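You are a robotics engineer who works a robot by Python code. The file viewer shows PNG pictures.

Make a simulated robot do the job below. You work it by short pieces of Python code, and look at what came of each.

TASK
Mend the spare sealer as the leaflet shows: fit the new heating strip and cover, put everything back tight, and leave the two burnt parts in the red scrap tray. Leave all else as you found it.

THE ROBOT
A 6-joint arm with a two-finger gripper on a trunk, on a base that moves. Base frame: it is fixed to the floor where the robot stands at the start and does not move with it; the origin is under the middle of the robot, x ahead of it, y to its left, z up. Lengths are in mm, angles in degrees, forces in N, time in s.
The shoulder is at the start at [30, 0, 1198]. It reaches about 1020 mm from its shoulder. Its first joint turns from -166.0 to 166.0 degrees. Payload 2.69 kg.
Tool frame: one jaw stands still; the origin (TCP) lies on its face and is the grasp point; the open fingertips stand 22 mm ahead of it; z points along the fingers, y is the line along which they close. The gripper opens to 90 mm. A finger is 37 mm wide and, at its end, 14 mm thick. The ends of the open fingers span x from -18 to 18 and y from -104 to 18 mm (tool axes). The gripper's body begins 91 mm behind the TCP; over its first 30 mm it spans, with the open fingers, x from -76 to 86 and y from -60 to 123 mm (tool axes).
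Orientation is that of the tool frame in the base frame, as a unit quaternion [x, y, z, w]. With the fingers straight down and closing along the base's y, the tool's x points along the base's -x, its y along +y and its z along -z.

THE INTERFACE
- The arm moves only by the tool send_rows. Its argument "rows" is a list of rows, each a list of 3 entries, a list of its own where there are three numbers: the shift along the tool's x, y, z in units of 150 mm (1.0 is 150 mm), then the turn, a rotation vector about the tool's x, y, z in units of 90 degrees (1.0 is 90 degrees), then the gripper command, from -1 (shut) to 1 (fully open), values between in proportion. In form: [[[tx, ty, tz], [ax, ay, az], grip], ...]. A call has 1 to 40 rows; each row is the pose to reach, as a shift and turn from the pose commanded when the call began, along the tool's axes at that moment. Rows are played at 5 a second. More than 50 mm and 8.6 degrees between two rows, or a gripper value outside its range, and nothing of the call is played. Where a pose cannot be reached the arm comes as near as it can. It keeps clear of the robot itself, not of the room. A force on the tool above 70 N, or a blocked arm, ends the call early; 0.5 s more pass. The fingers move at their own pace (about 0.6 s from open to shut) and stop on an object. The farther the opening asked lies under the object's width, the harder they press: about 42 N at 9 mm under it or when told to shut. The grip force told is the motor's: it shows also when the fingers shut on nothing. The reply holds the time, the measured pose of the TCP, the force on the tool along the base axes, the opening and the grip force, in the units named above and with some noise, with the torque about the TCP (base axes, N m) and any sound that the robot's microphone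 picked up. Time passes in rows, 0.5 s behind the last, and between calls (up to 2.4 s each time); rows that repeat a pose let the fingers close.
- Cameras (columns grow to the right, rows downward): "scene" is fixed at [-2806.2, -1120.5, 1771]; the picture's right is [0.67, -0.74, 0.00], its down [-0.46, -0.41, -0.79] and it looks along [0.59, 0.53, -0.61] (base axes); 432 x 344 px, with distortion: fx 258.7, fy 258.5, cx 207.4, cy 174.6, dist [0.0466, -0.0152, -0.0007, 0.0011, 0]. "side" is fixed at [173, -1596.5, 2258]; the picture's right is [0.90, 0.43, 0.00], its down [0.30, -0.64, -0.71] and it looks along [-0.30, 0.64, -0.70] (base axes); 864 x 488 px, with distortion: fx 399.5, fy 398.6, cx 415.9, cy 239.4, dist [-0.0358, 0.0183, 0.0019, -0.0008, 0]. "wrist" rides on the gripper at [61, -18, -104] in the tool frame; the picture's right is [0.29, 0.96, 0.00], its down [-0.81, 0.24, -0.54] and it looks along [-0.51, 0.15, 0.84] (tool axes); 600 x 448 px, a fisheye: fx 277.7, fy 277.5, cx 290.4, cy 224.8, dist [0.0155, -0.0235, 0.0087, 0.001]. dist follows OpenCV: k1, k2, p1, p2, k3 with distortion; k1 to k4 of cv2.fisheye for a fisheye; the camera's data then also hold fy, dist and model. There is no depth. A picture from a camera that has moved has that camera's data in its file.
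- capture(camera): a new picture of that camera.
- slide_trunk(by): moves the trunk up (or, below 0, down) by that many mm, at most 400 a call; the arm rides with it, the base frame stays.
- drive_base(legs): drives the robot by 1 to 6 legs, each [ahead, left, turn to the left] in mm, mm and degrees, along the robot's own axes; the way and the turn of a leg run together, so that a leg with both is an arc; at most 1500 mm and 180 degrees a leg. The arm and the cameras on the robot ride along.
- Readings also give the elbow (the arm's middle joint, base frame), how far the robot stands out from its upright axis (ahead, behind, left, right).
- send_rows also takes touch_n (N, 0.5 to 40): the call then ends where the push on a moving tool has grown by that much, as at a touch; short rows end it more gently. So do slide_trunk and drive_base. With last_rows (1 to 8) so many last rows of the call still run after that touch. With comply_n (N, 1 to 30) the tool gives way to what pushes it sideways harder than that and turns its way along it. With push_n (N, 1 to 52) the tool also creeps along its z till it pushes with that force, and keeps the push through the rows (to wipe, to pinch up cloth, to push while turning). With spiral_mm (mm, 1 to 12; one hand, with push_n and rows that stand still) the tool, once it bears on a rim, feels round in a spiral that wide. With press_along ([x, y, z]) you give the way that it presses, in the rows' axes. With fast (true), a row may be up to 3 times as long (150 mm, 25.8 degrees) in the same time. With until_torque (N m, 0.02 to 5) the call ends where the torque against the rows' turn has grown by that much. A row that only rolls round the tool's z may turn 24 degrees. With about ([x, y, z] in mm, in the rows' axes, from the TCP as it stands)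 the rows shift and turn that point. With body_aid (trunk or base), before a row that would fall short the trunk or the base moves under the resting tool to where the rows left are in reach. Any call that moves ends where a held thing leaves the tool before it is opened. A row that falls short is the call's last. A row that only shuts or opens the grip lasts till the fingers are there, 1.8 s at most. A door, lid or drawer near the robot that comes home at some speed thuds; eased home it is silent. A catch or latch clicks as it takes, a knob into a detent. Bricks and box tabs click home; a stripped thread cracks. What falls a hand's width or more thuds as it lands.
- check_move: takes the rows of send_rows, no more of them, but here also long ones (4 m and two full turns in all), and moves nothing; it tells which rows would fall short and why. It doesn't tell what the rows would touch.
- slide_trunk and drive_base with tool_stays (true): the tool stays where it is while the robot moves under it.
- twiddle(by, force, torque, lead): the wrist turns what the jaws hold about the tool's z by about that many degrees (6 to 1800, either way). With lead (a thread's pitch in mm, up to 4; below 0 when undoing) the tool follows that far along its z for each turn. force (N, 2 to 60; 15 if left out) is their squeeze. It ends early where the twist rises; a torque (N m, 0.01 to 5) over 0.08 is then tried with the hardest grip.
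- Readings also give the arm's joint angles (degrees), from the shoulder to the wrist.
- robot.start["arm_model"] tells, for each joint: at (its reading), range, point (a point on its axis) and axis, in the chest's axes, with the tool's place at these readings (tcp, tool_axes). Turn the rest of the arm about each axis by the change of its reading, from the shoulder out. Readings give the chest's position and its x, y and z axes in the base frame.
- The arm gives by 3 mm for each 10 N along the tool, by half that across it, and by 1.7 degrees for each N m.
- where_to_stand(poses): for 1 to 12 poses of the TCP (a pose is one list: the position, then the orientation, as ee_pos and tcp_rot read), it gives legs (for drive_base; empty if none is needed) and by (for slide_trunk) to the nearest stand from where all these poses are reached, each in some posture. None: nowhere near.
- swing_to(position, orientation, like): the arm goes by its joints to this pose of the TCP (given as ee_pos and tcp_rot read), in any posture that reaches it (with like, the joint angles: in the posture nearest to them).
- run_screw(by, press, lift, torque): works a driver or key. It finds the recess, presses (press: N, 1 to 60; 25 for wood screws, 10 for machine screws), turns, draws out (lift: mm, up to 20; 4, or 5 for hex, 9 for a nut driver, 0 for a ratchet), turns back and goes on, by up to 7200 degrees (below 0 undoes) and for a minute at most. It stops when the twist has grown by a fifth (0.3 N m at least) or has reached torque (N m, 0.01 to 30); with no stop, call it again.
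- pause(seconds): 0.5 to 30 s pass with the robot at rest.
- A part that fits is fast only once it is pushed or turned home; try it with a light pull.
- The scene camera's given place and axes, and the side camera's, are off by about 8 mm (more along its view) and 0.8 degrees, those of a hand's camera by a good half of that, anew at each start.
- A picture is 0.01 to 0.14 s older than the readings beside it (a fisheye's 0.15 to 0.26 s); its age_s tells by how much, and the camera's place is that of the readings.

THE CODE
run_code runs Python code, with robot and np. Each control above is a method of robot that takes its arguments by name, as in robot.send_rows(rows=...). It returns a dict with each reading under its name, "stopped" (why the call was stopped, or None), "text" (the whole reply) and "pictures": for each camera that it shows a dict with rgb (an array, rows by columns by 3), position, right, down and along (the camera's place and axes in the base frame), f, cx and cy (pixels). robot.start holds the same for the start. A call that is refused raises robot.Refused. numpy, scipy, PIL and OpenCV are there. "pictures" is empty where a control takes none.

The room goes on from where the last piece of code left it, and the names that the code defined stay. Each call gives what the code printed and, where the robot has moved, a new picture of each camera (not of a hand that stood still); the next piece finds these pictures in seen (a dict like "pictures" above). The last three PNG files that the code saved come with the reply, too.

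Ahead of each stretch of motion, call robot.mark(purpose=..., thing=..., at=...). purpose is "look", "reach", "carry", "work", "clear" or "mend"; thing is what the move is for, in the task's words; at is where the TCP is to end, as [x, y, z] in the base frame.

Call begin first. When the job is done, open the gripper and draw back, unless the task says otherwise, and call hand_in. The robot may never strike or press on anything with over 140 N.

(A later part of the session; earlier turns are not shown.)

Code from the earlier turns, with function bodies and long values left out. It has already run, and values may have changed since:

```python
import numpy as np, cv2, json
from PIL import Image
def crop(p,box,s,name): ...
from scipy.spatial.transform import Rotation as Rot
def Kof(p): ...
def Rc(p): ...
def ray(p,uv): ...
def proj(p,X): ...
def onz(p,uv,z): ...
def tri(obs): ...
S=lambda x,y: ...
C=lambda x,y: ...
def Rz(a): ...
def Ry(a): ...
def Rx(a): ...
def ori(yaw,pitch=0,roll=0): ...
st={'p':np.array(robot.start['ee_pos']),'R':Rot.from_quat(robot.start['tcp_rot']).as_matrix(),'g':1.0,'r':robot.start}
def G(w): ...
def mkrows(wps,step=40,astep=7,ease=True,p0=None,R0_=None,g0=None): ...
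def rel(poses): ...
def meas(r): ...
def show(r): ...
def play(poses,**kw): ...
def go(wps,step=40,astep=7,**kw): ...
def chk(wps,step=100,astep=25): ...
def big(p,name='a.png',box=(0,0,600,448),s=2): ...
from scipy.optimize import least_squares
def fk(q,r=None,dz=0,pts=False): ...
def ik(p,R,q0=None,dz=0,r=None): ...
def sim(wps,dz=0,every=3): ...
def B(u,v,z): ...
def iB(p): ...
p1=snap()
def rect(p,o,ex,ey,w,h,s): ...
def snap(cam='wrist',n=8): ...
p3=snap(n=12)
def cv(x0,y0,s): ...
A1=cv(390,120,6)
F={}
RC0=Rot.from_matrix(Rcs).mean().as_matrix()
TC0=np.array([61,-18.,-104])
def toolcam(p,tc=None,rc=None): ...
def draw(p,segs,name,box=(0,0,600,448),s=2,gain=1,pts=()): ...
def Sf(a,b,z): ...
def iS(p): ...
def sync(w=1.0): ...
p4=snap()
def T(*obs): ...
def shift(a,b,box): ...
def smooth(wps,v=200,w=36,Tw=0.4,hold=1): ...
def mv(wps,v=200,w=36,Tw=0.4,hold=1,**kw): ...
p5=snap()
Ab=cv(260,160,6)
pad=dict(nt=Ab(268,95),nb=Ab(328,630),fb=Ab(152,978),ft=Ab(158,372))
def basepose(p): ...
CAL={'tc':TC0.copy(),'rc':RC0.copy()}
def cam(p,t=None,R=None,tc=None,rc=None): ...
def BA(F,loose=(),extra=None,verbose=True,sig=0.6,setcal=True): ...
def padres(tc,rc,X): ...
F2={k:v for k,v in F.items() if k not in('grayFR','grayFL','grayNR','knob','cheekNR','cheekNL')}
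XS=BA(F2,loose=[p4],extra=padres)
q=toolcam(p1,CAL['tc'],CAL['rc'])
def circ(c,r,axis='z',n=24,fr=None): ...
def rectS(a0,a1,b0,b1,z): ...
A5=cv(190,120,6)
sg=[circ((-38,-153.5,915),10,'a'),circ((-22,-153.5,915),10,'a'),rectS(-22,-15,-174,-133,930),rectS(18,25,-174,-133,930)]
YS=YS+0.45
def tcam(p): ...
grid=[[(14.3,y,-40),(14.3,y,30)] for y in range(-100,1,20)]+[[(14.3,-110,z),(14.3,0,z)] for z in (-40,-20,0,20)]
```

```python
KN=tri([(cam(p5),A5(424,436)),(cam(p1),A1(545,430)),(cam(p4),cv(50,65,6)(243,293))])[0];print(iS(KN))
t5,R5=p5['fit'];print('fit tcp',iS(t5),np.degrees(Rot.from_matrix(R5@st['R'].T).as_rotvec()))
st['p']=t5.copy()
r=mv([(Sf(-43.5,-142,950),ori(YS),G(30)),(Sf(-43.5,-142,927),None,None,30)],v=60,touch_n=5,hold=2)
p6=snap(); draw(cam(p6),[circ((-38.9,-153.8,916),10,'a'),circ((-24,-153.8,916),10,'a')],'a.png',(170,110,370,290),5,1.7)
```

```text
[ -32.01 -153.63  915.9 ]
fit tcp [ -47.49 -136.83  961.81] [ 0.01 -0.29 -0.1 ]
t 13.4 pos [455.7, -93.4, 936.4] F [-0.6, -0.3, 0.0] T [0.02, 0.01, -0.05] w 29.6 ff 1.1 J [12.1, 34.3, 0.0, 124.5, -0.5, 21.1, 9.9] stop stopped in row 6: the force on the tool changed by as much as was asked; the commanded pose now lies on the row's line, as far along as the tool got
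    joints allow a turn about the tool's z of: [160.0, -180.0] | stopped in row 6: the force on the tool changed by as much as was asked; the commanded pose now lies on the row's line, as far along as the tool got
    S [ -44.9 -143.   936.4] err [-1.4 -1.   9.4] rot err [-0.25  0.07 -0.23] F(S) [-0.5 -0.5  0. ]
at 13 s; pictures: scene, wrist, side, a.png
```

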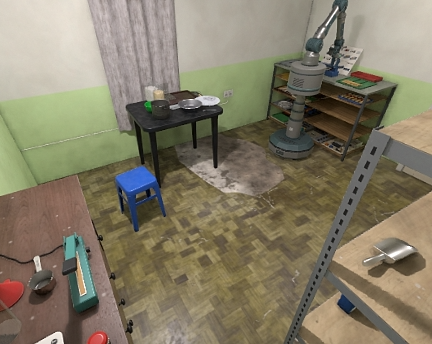

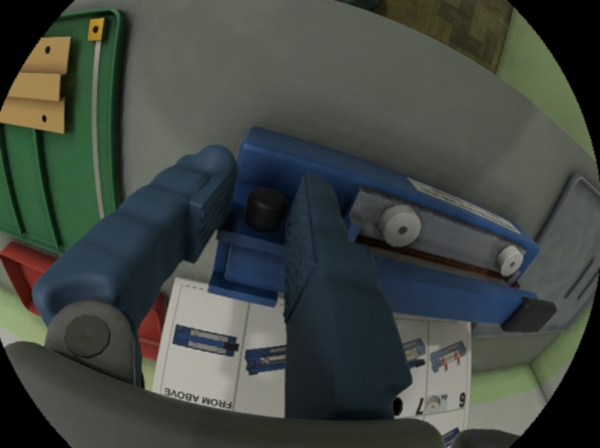

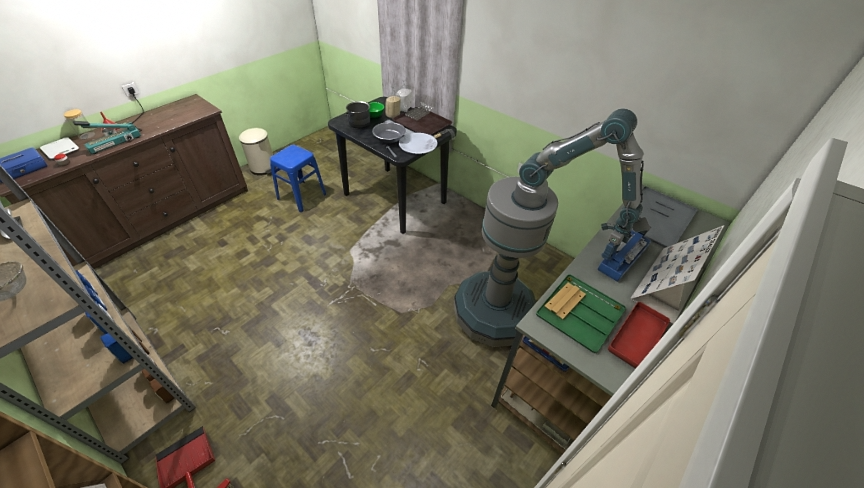

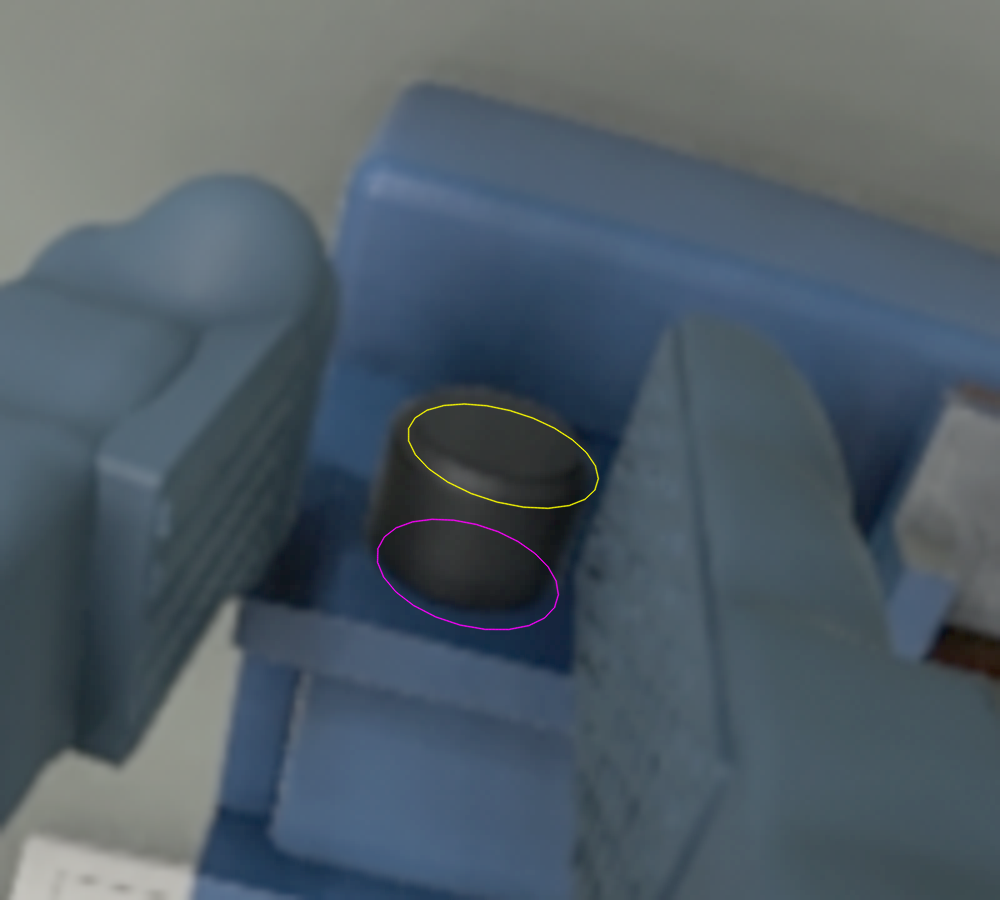

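```python
def patch(pc,X,hw,s=3,e1=None,e2=None):
    e1=Rz(YS)@[0,-1,0] if e1 is None else e1; e2=Rz(YS)@[-1,0,0] if e2 is None else e2
    return rect(pc,X-hw*e1-hw*e2,e1,e2,2*hw,2*hw,s)
def track(pref,pnew,X,hw=9,sw=9,s=3):
    """pixel in pnew of point X (seen in pref), by matching level patches"""
    a=cv2.cvtColor(patch(cam(pref),X,hw,s),cv2.COLOR_RGB2GRAY);b=cv2.cvtColor(patch(cam(pnew),X,hw+sw,s),cv2.COLOR_RGB2GRAY)
    m=cv2.matchTemplate(b.astype(np.float32),a.astype(np.float32),cv2.TM_CCOEFF_NORMED);_,sc,_,(i,j)=cv2.minMaxLoc(m)
    dx=dy=0
    if 0<i<m.shape[1]-1 and 0<j<m.shape[0]-1:
        dx=(m[j,i-1]-m[j,i+1])/(2*(m[j,i-1]-2*m[j,i]+m[j,i+1]));dy=(m[j-1,i]-m[j+1,i])/(2*(m[j-1,i]-2*m[j,i]+m[j+1,i]))
    off=np.array([-((j+dy)/s-sw),-((i+dx)/s-sw),0])
    return proj(cam(pnew),X+Rz(YS)@off),off[:2],sc
for k in ('nNR','nNL','cheekFR','cheekFL','bodyNR','bodyNL','frameNR','leafBR','leafBL','stripN','covNL','covFL','handleF'):
    uv,off,sc=track(p5,p6,XS[k]);print(k,off,round(sc,2))
t,R=meas(r);print(R.T@(p6['position']-t),iS(basepose(p6)[0]))
print(iS(fk(r['joint angles'])[0]))
```

```text
nNR [-1.3 -1.8] 0.99
nNL [-1.69 -2.43] 0.99
cheekFR [-4.04  6.98] 0.88
cheekFL [-1.89 -5.54] 0.84
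bodyNR [-1.69 -0.88] 0.91
bodyNL [ 9. -1.] 0.8
frameNR [-1.16 -1.44] 0.97
leafBR [-1.22 -0.12] 0.84
leafBL [5.36 6.31] 0.96
stripN [-0.57 -0.88] 0.99
covNL [-0.45 -0.7 ] 1.0
covFL [-0.6  -0.67] 1.0
handleF [-2.96 -1.94] 0.94
[  60.07  -16.88 -103.86] [ -44.42 -142.47  936.34]
[ -45.43 -140.72  938.02]
at 13 s; pictures: none, as the robot has not moved
```

```python
st['p']=Sf(-43.5,-141.5,937); st['R']=ori(YS)@Rot.from_rotvec([0,0,0]).as_matrix()
print(np.degrees(Rot.from_matrix(meas(r)[1]@st['R'].T).as_rotvec()))
r=mv([(Sf(-45,-141.8,935),ori(YS),G(30)),(Sf(-45,-141.8,927),None,None)],v=12,touch_n=5,hold=2)
p7=snap(); draw(cam(p7),[circ((-38.9,-153.8,916),10,'a'),circ((-24,-153.8,916),10,'a')],'a.png',(170,110,370,290),5,1.7)
```

```text
[-0.2   0.15 -0.23]
t 15.6 pos [456.1, -93.0, 927.9] F [0.0, 0.8, -0.5] T [0.02, 0.01, -0.01] w 29.6 ff 0.0 J [12.1, 35.5, 0.0, 124.6, -0.6, 19.8, 9.8] stop None
    mean force: [0.23, 0.09, -0.16] | joints allow a turn about the tool's z of: [160.0, -180.0]
    S [ -44.7 -142.5  927.9] err [ 0.3 -0.7  0.9] rot err [-0.23 -0.04 -0.23] F(S) [-0.3  0.7 -0.5]
at 16 s; pictures: scene, wrist, side, a.png
```

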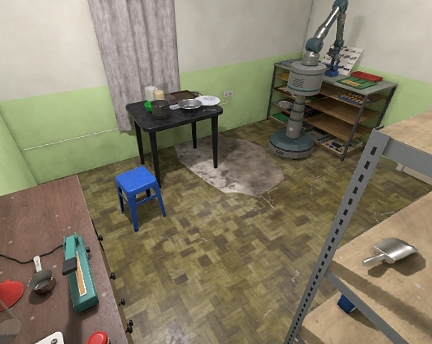

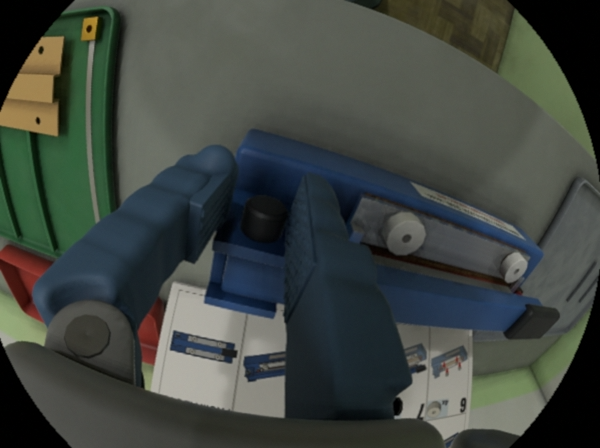

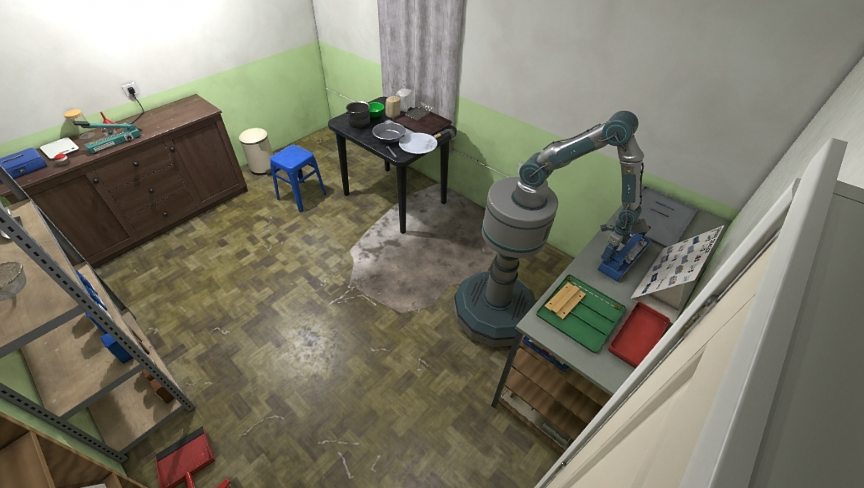

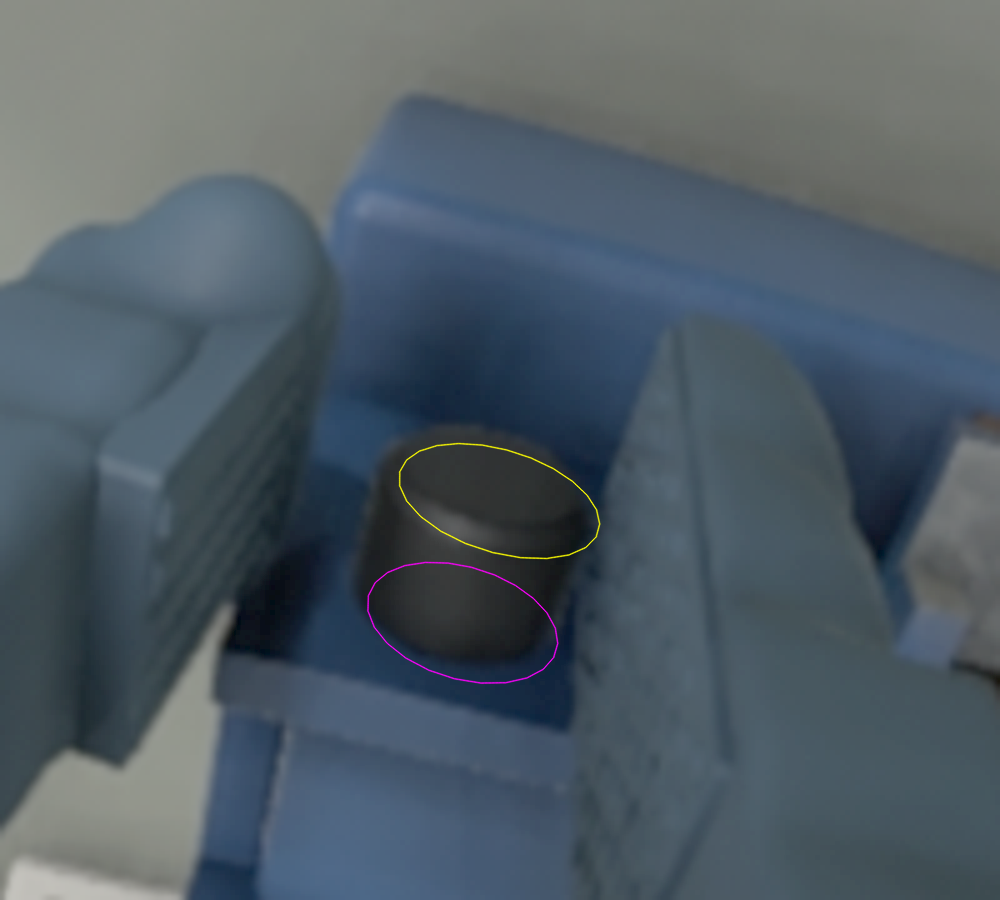

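```python
r=mv([(Sf(-45,-143.2,926),None,G(12))],v=12,hold=3)
p8=snap(); draw(cam(p8),[],'a.png',(170,110,370,290),5,1.7)
```

```text
t 17.8 pos [455.0, -92.8, 926.2] F [-0.6, 1.5, -0.4] T [0.01, 0.04, -0.06] w 20.1 ff 39.6 J [12.3, 35.6, 0.0, 124.6, 0.0, 19.6, 9.1] stop None
    mean force: [-1.62, 0.4, -0.17] | joints allow a turn about the tool's z of: [160.0, -180.0]
    S [ -45.8 -142.7  926.2] err [-0.8  0.5  0.2] rot err [ 0.    0.   -0.12] F(S) [-1.1  1.2 -0.4]
at 18 s; pictures: scene, wrist, side, a.png
```

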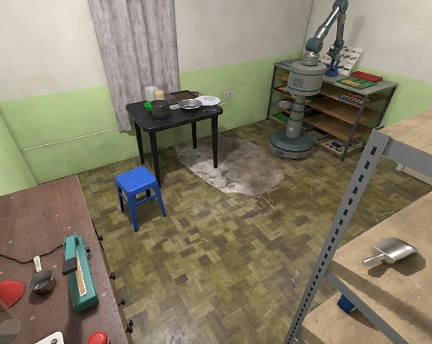

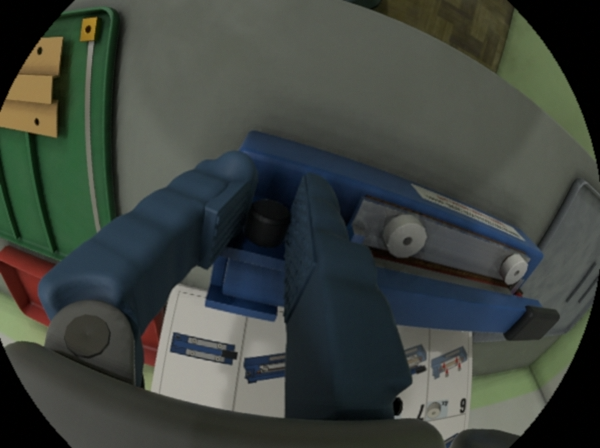

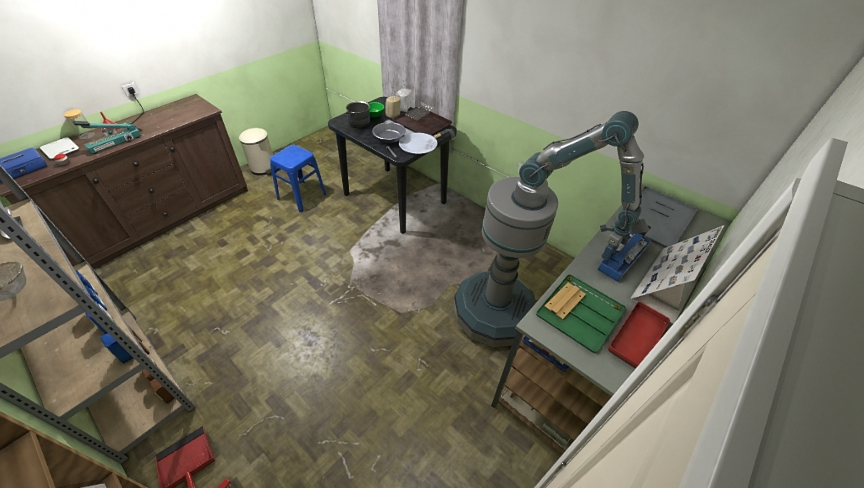

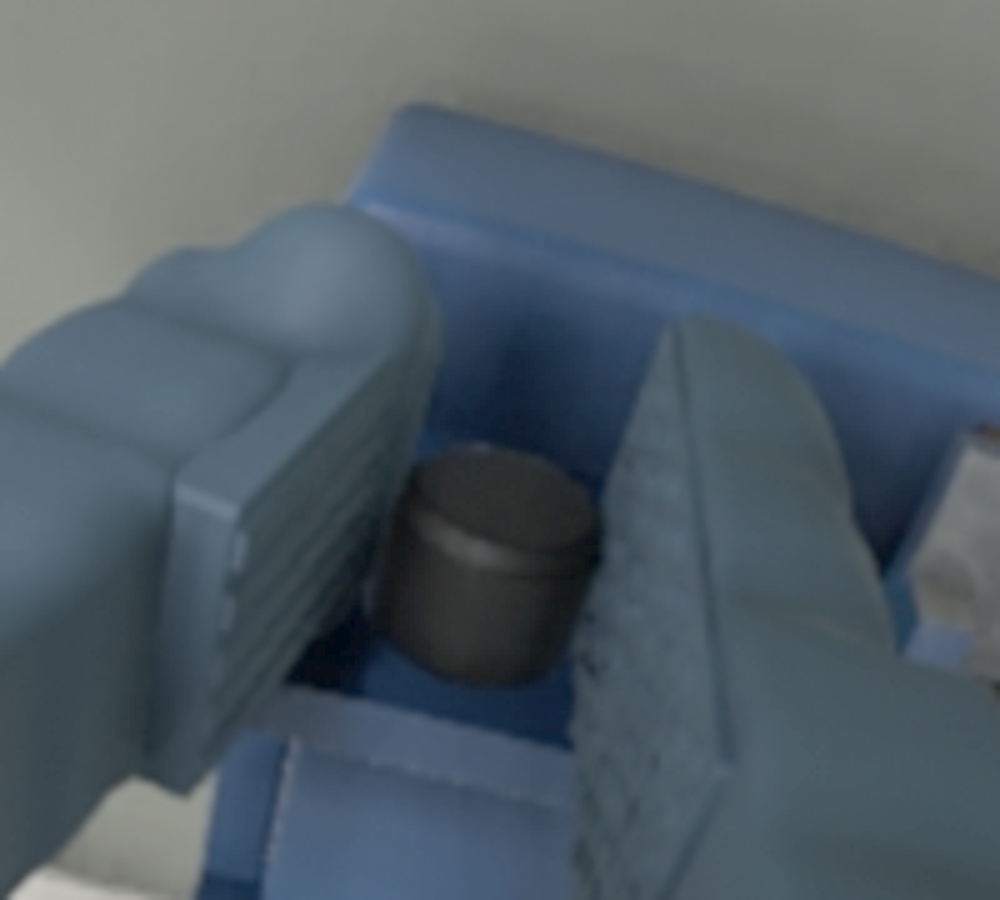

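```python
PINHOME=(st['p'].copy(),st['R'].copy(),p8)
robot.mark(purpose='work',thing='hinge pin',at=Sf(-110,-143.2,926).tolist())
r=mv([(Sf(-75,-143.0,926),None,None)],v=24,hold=1,touch_n=18)
p9=snap(); draw(cam(p9),[],'a.png',(170,130,370,330),5,1.7)
```

```text
t 20.1 pos [427.6, -83.1, 925.7] F [-0.6, 0.8, -0.8] T [-0.01, 0.01, -0.02] w 20.1 ff 39.8 J [11.7, 33.8, 0.0, 129.7, -0.1, 16.4, 9.6] stop None
    joints allow a turn about the tool's z of: [160.0, -180.0]
    S [ -74.9 -143.5  925.7] err [ 0.1 -0.5 -0.3] rot err [ 0.09  0.13 -0.  ] F(S) [-0.8  0.5 -0.8]
at 20 s; pictures: scene, wrist, side, a.png
```

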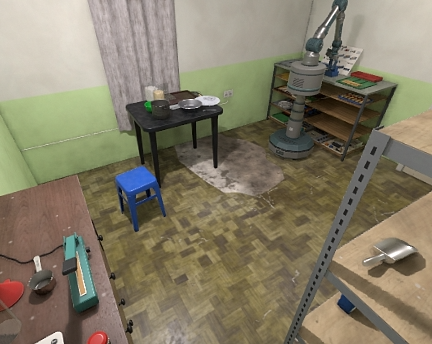

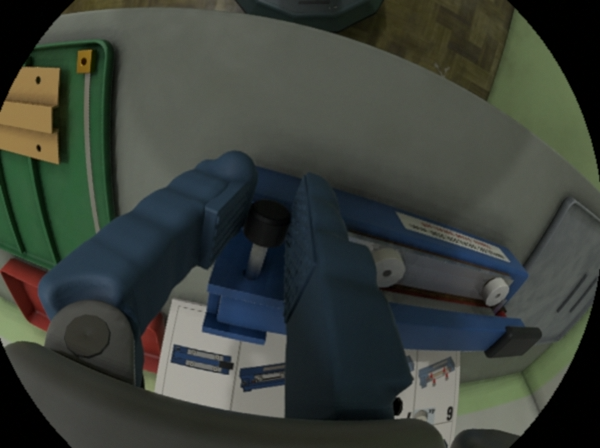

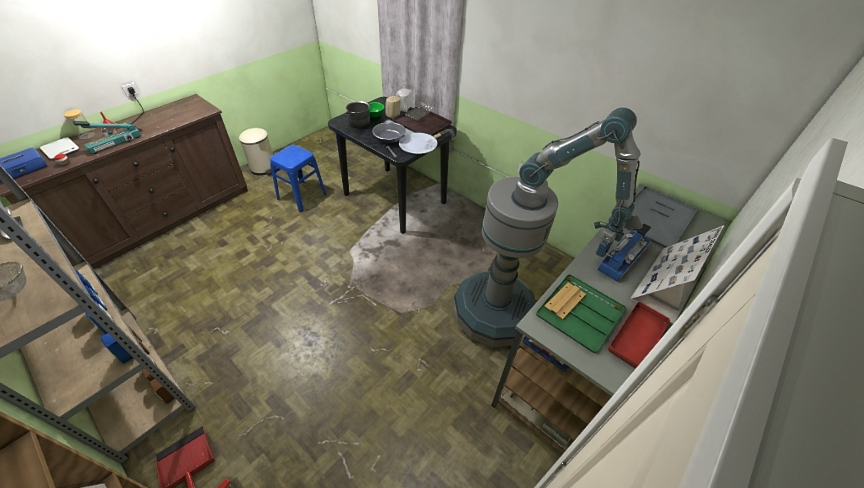

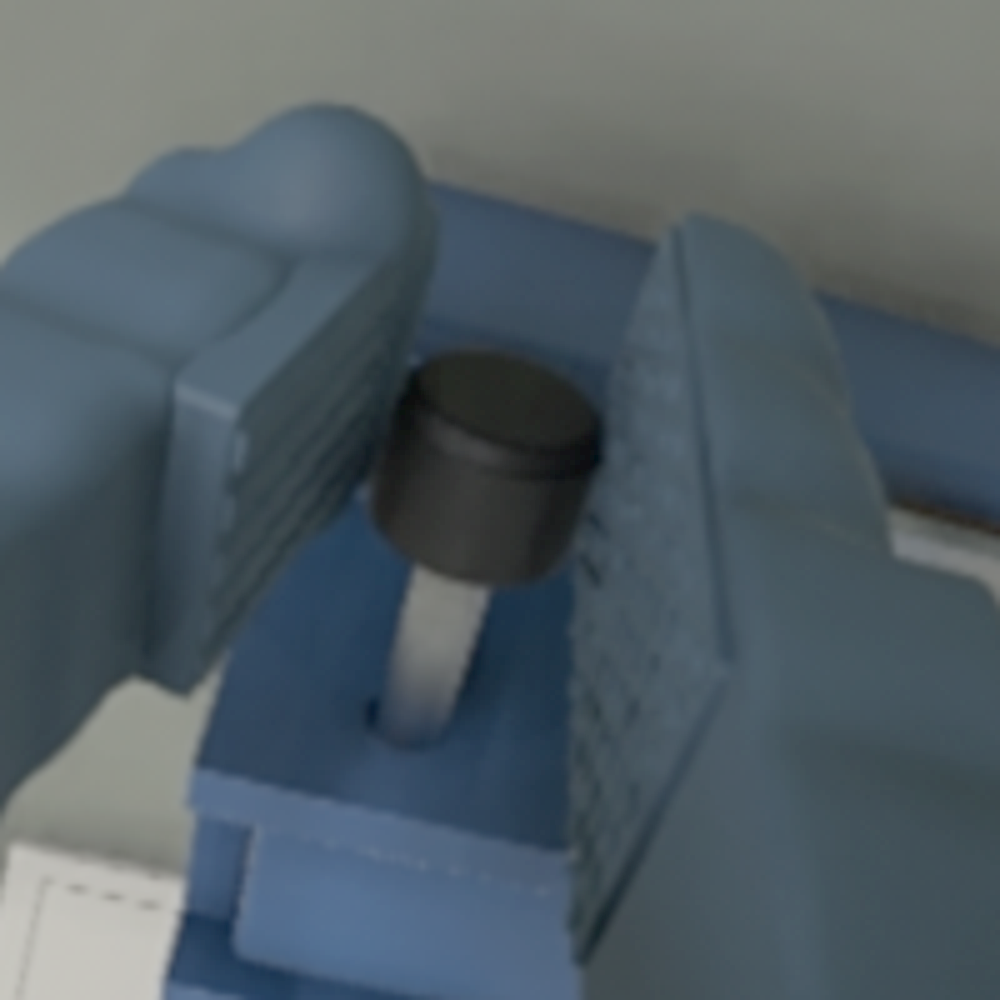

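```python
r=mv([(Sf(-108,-143.0,926),None,None)],v=45,hold=2)
p10=snap(); draw(cam(p10),[],'a.png',(170,150,370,350),5,1.7)
```

```text
t 21.7 pos [396.5, -70.3, 927.3] F [0.5, -0.7, 0.6] T [0.01, -0.02, -0.01] w 20.1 ff 40.1 J [10.9, 31.8, 0.0, 135.1, -0.1, 12.9, 10.4] stop None
    mean force: [-0.02, 0.14, -0.14] | joints allow a turn about the tool's z of: [160.0, -180.0]
    S [-108.5 -142.9  927.3] err [-0.5  0.1  1.3] rot err [ 0.09  0.13 -0.  ] F(S) [ 0.7 -0.5  0.6]
at 22 s; pictures: scene, wrist, side, a.png
```

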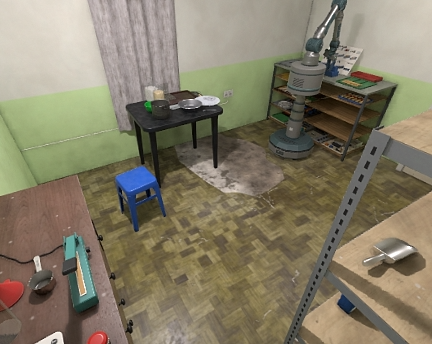

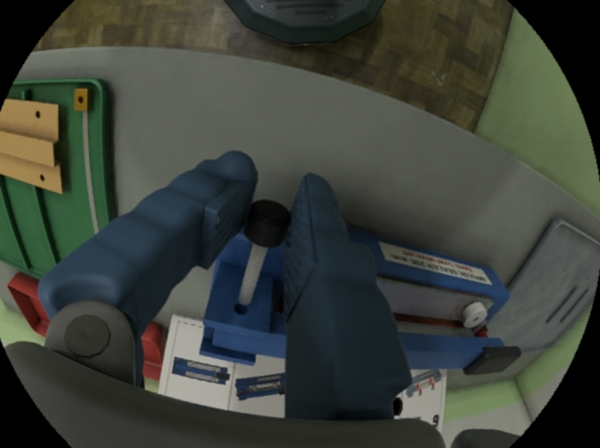

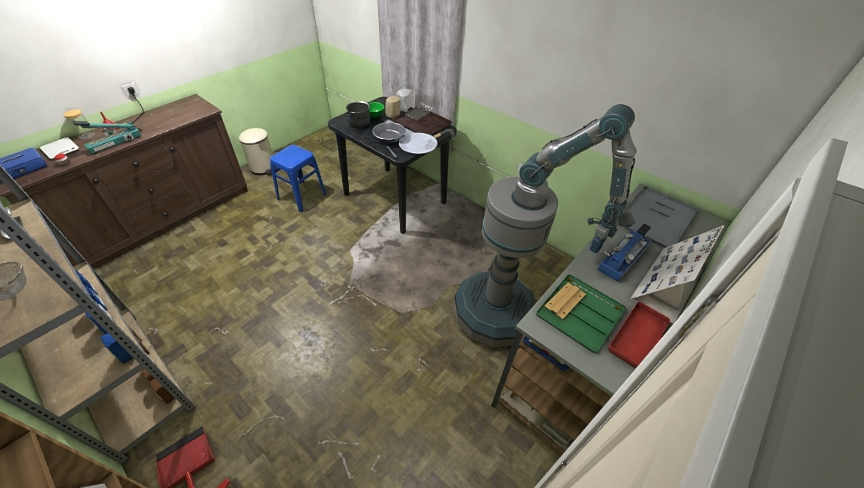

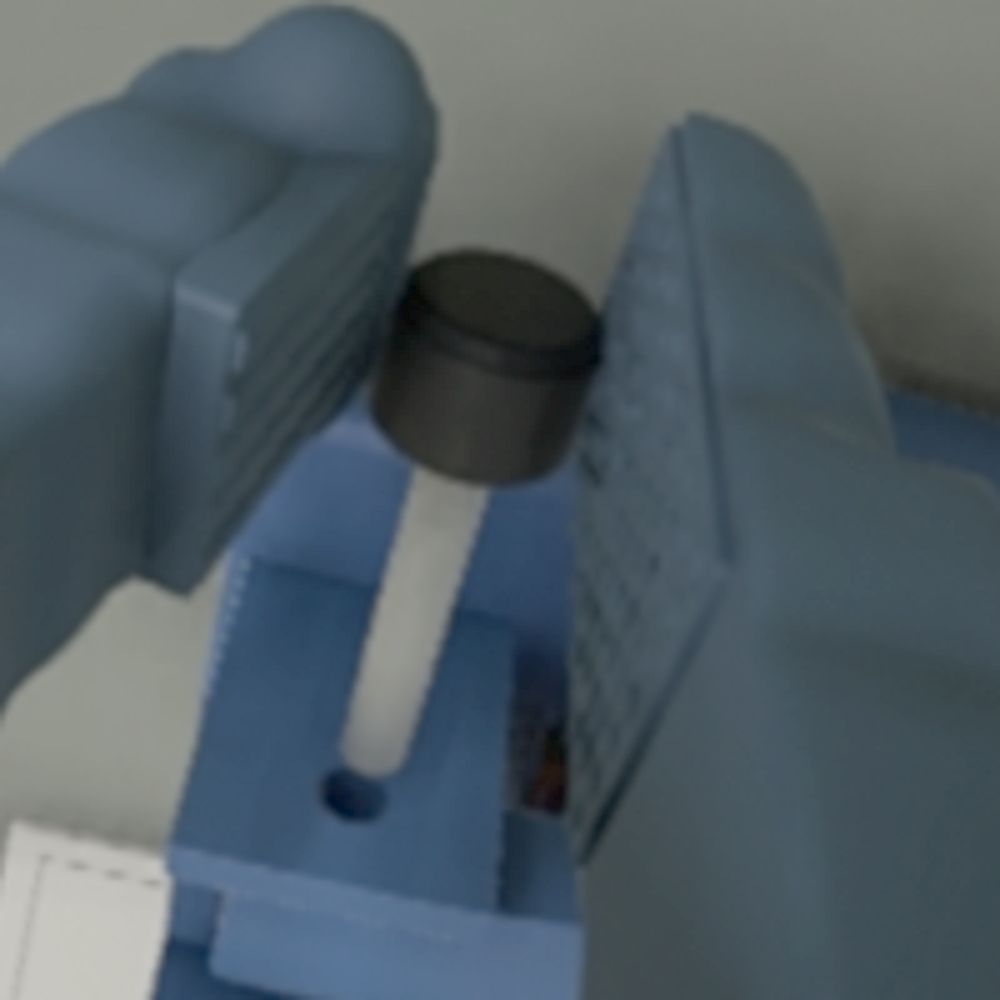

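```python
eb=Rz(YS)@[0,-1,0]; ea=Rz(YS)@[-1,0,0]
def top(p,a0,a1,b0,b1,z,s,name,gain=1.4,step=50,marks=()):
    im=rect(cam(p),Sf(a1,b1,z),eb,ea,b1-b0,a1-a0,s); im=np.ascontiguousarray((255*(im/255.)**(1/gain)).astype(np.uint8))
    for b in range(int(np.ceil(b0/step))*step,int(b1)+1,step):
        x=int(round((b1-b)*s)); cv2.line(im,(x,0),(x,8),(255,255,0),1); cv2.putText(im,str(b),(x-12,22),0,0.45,(255,255,0),1)
        for a in range(int(np.ceil(a0/step))*step,int(a1)+1,step): cv2.drawMarker(im,(x,int(round((a1-a)*s))),(255,255,0),cv2.MARKER_CROSS,5,1)
    for a in range(int(np.ceil(a0/step))*step,int(a1)+1,step): cv2.putText(im,str(a),(2,int((a1-a)*s)+5),0,0.45,(255,255,0),1)
    for (a,b,rr) in marks: cv2.circle(im,(int(round((b1-b)*s*16)),int(round((a1-a)*s*16))),int(rr*s*16),(255,0,0),1,cv2.LINE_AA,4)
    if name: Image.fromarray(im).save(name)
    return im
Image.fromarray(rect(cam(p10),Sf(-50,130,875),eb,np.array([0,0,-1.]),200,55,6)).save('c.png')
top(p4,-220,200,120,660,824,2,'a.png');top(p3,-220,200,120,660,824,2,'b.png');
```

```text
at 22 s; pictures: c.png, a.png, b.png
```

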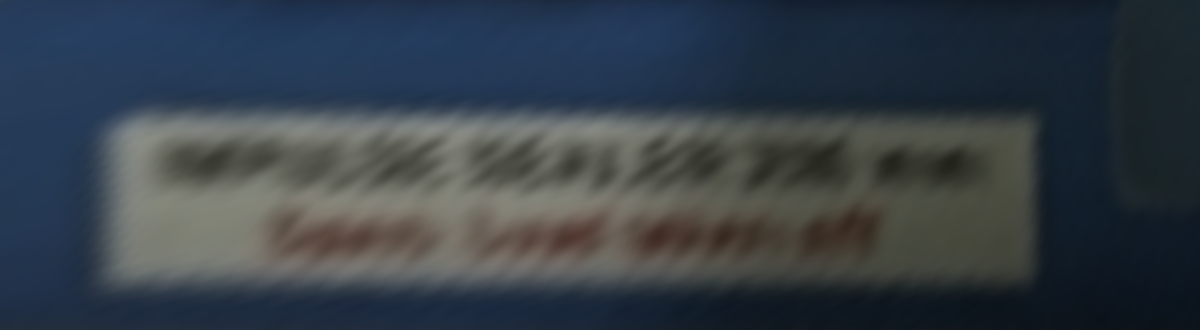

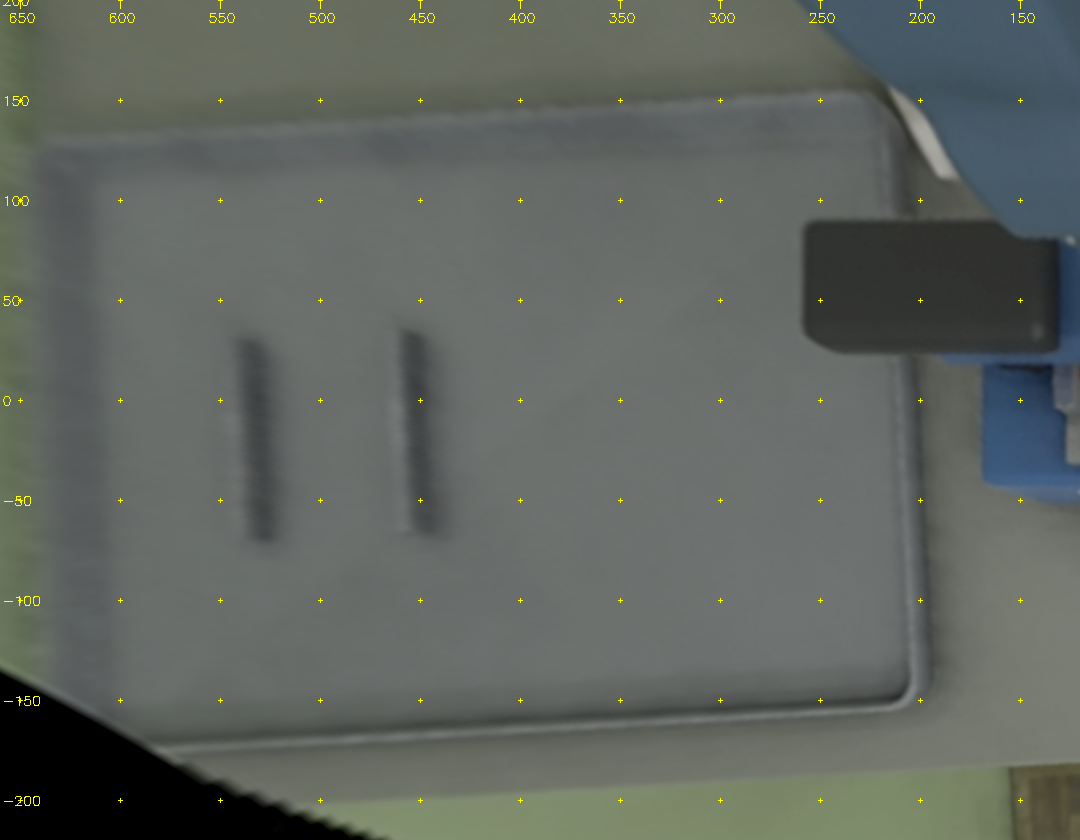

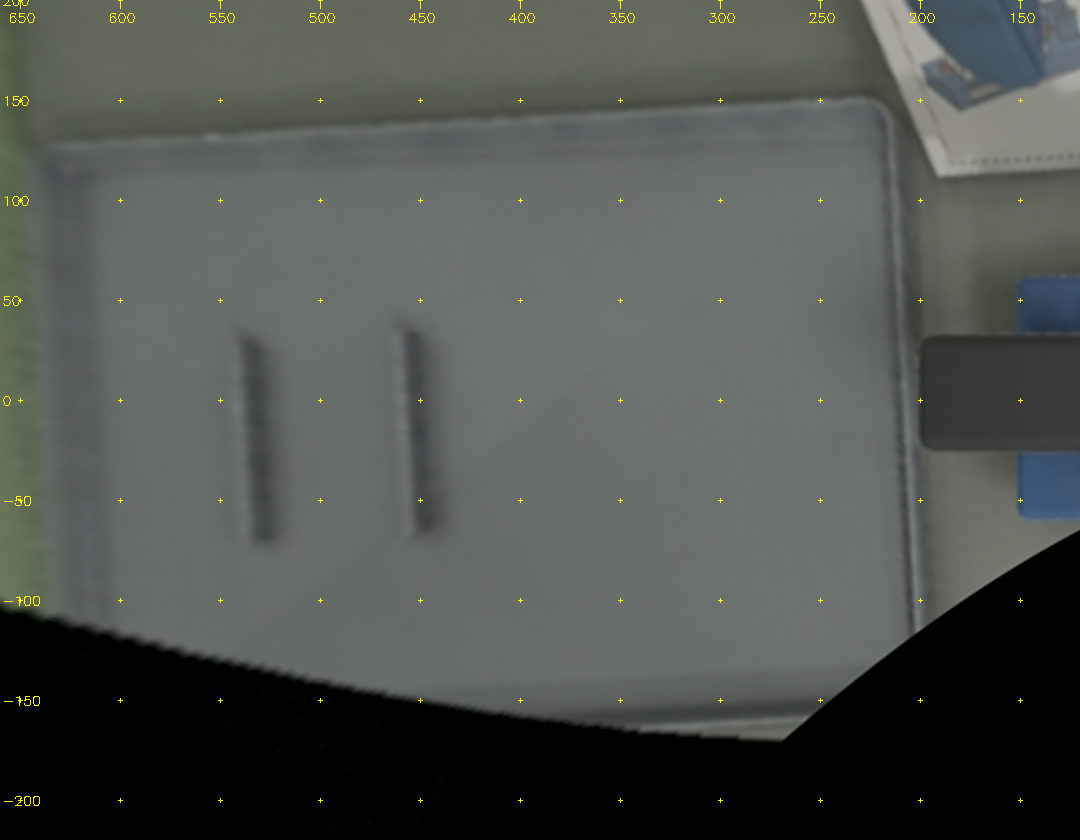

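```python
robot.mark(purpose='carry',thing='hinge pin',at=Sf(-105,272,845).tolist())
r=mv([(Sf(-115,-100,942),None,None),(Sf(-112,215,935),ori(YS,-4),None),(Sf(-105,272,890),ori(YS,-6),None),(Sf(-105,272,866),None,None,90)],v=220,hold=1)
p11=snap(); draw(cam(p11),[],'a.png',s=2,gain=1.4)
```

```text
t 25.5 pos [548.6, 316.1, 866.0] F [0.2, 0.5, 0.3] T [-0.02, -0.01, 0.01] w 20.1 ff 39.3 J [-29.5, 57.6, 0.0, 85.8, 7.0, 40.4, 45.2] stop None
    joints allow a turn about the tool's z of: [120.0, -210.0]
    S [-106.4  272.4  866. ] err [-1.4  0.4  0. ] rot err [-0.04 -0.18  0.09] F(S) [0.  0.5 0.3]
at 26 s; pictures: scene, wrist, side, a.png
```

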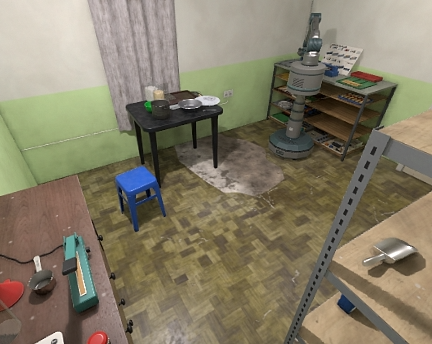

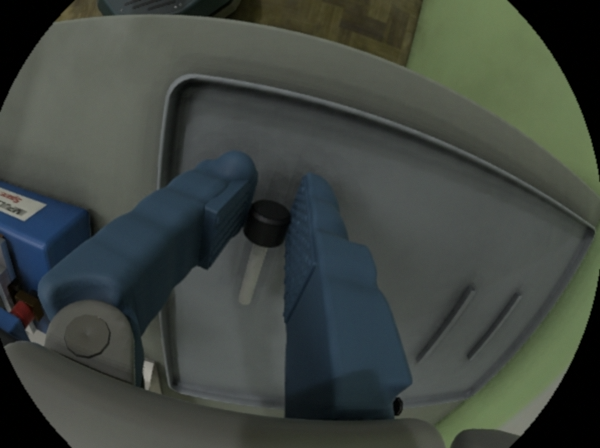

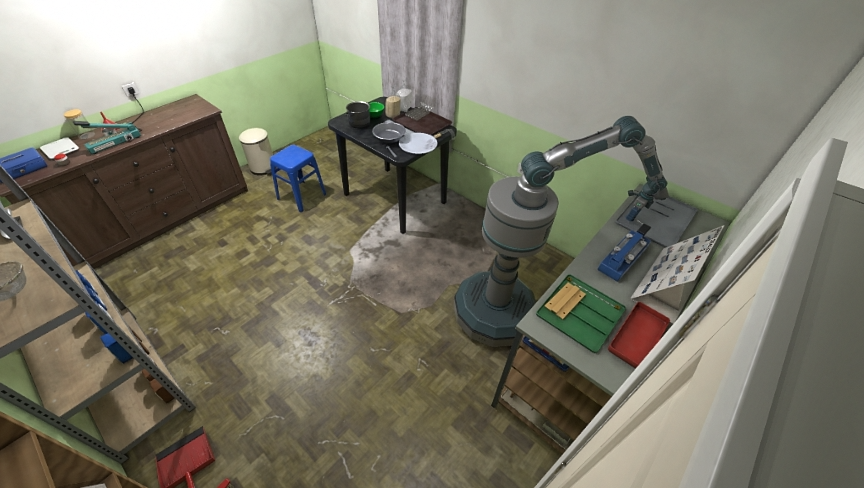

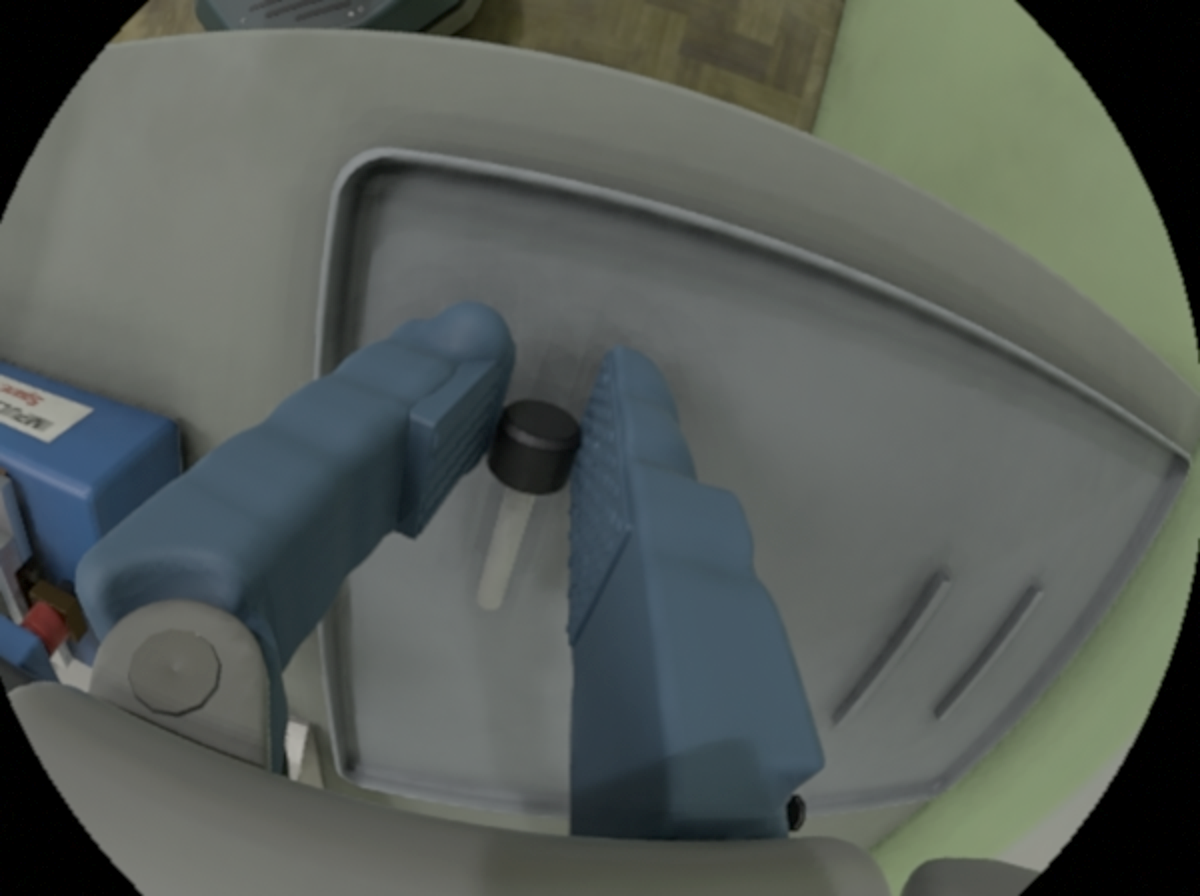

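```python
def mv(wps,v=200,w=36,Tw=0.4,hold=1,**kw):
    ps=smooth(wps,v,w,Tw,hold); tgt=ps[-1]; p0=st['p'].copy()
    while len(ps)>40:
        r=play(ps[:40],**kw); ps=ps[40:]
        if r['stopped']: return r
    r=play(ps,**kw); pm,Rm=meas(r)
    if r['stopped'] and 'touch_n' in kw and 'row\'s line' in r['stopped']:
        # commanded pose: the point of the path nearest to the reading
        pts=np.array([p0]+[x[0] for x in ps]); best=None
        for i in range(len(pts)-1):
            d=pts[i+1]-pts[i]; t=np.clip((pm-pts[i])@d/max(d@d,1e-9),0,1); c=pts[i]+t*d
            if best is None or np.linalg.norm(c-pm)<best[0]: best=(np.linalg.norm(c-pm),c,i)
        st['p']=best[1]; st['R']=ps[best[2]][1]; st['g']=ps[best[2]][2]
    print('    S',iS(pm).round(1),'err',((pm-tgt[0])@Rz(YS)).round(1),'rot err',(np.degrees(Rot.from_matrix(Rm@tgt[1].T).as_rotvec())@Rz(YS)).round(2),'F(S)',(np.array(r['force'])@Rz(YS)).round(1))
    return r
r=mv([(Sf(-105,272,836),None,None)],v=14,touch_n=3,hold=1)
p12=snap(); draw(cam(p12),[],'a.png',(170,130,370,330),5,1.7)
```

```text
t 28.0 pos [549.8, 315.4, 847.6] F [-0.3, 0.1, 0.1] T [0.01, 0.01, 0.02] w 20.1 ff 40.0 J [-29.5, 59.6, 0.0, 85.0, 7.1, 39.2, 45.0] stop stopped in row 10: the force on the tool changed by as much as was asked; the commanded pose now lies on the row's line, as far along as the tool got
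    joints allow a turn about the tool's z of: [120.0, -210.0] | stopped in row 10: the force on the tool changed by as much as was asked; the commanded pose now lies on the row's line, as far along as the tool got
    S [-105.   272.2  847.6] err [-0.   0.2 11.6] rot err [-0.04 -0.18  0.09] F(S) [-0.3 -0.   0.1]
at 28 s; pictures: scene, wrist, side, a.png
```

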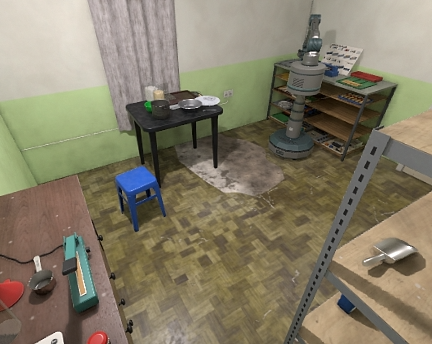

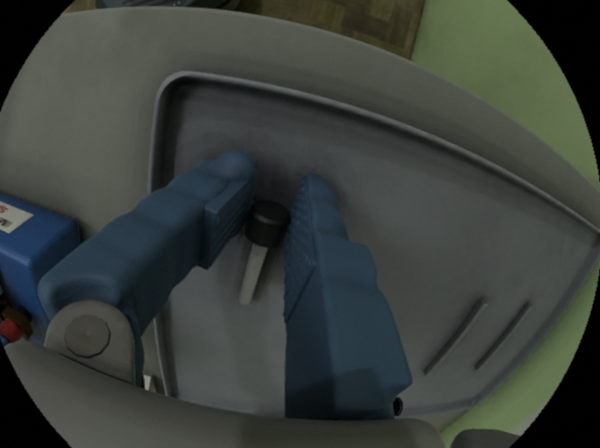

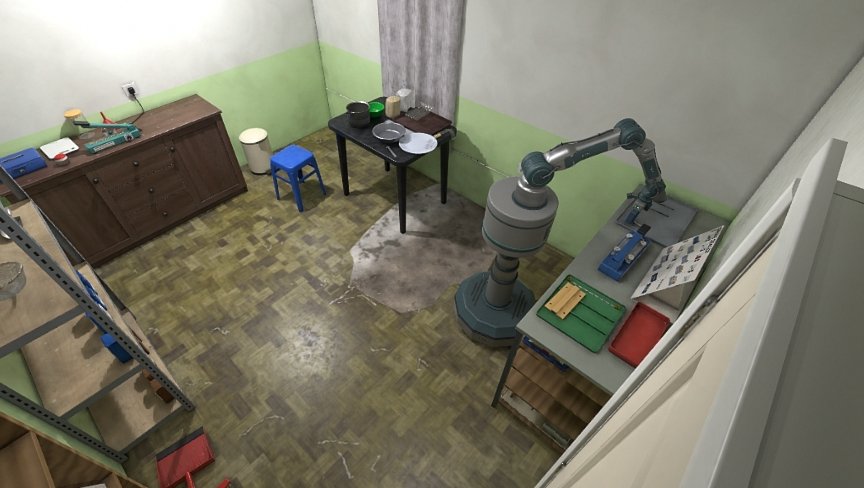

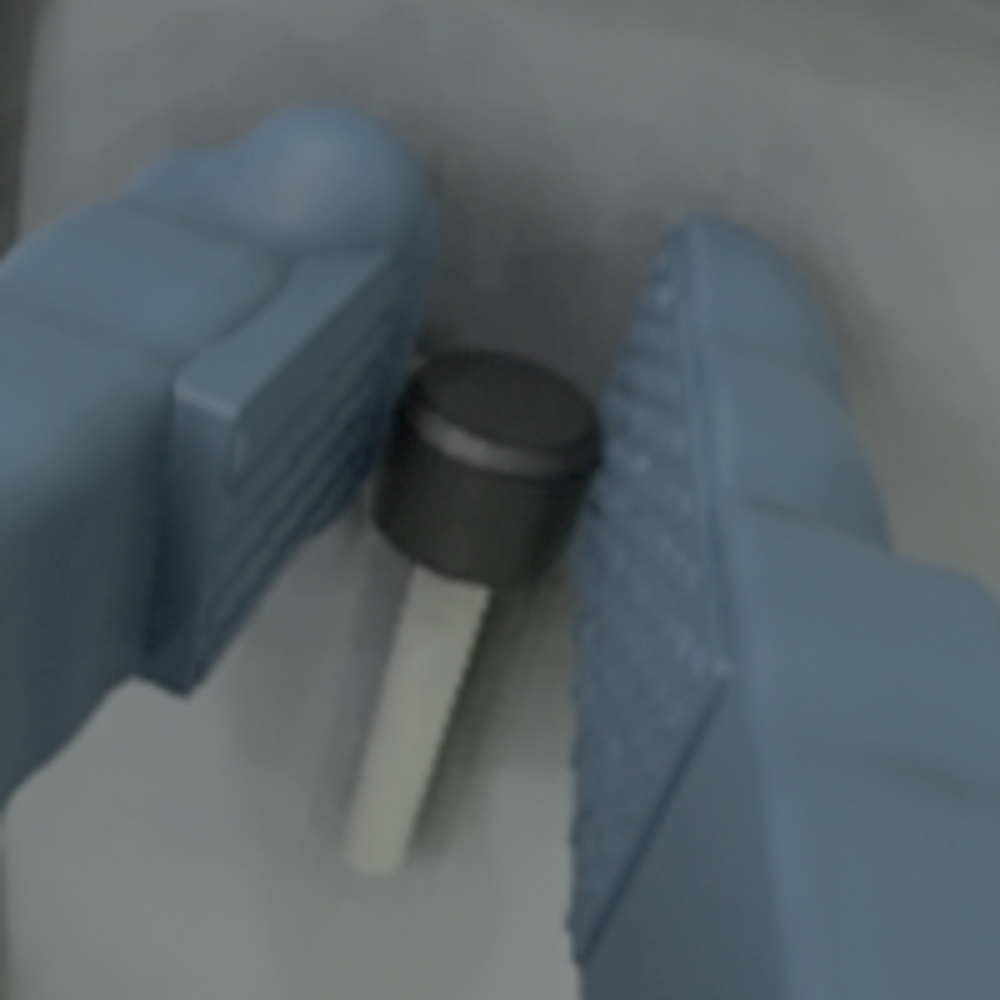

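```python
PINSET=(st['p'].copy(),st['R'].copy())
robot.mark(purpose='clear',thing='hinge pin',at=Sf(-105,274,890).tolist())
p0=iS(st['p'])
r=mv([(Sf(*(p0+[0,0,0.5])),None,G(24),1.0),(Sf(*(p0+[0,2,2])),None,G(28),5),(Sf(-105,274,885),None,None,70)],hold=1)
p13=snap(); draw(cam(p13),[],'a.png',(170,130,370,330),5,1.7)
robot.mark(purpose='reach',thing='sealer arm',at=Sf(17,0,920).tolist())
r=mv([(Sf(-90,250,975),ori(YS-18),G(45)),(Sf(19,0,975),ori(YS-90),G(45))],hold=2)
p14=snap(); draw(cam(p14),[],'b.png',s=2,gain=1.4)
```

```text
t 30.8 pos [551.1, 316.4, 885.9] F [0.0, -0.5, -0.2] T [0.0, -0.04, -0.03] w 27.7 ff 0.0 J [-29.7, 55.8, 0.0, 85.9, 6.7, 42.2, 45.7] stop None
    joints allow a turn about the tool's z of: [120.0, -210.0]
    S [-104.2  273.6  885.9] err [ 0.8 -0.4  0.9] rot err [-0.04 -0.18  0.09] F(S) [ 0.2 -0.5 -0.2]
t 35.0 pos [568.1, 17.2, 975.7] F [0.4, 0.0, -0.6] T [0.03, 0.0, 0.0] w 44.5 ff 0.1 J [-1.8, 37.8, 0.0, 105.9, 0.1, 35.9, 112.6] stop None
    mean force: [-0.16, -0.37, -0.2] | joints allow a turn about the tool's z of: [60.0, -280.0]
    S [ 19.9   0.8 975.7] err [0.9 0.8 0.7] rot err [ 0.03 -0.16  0.26] F(S) [ 0.4  0.1 -0.6]
at 35 s; pictures: scene, wrist, side, a.png, b.png
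```

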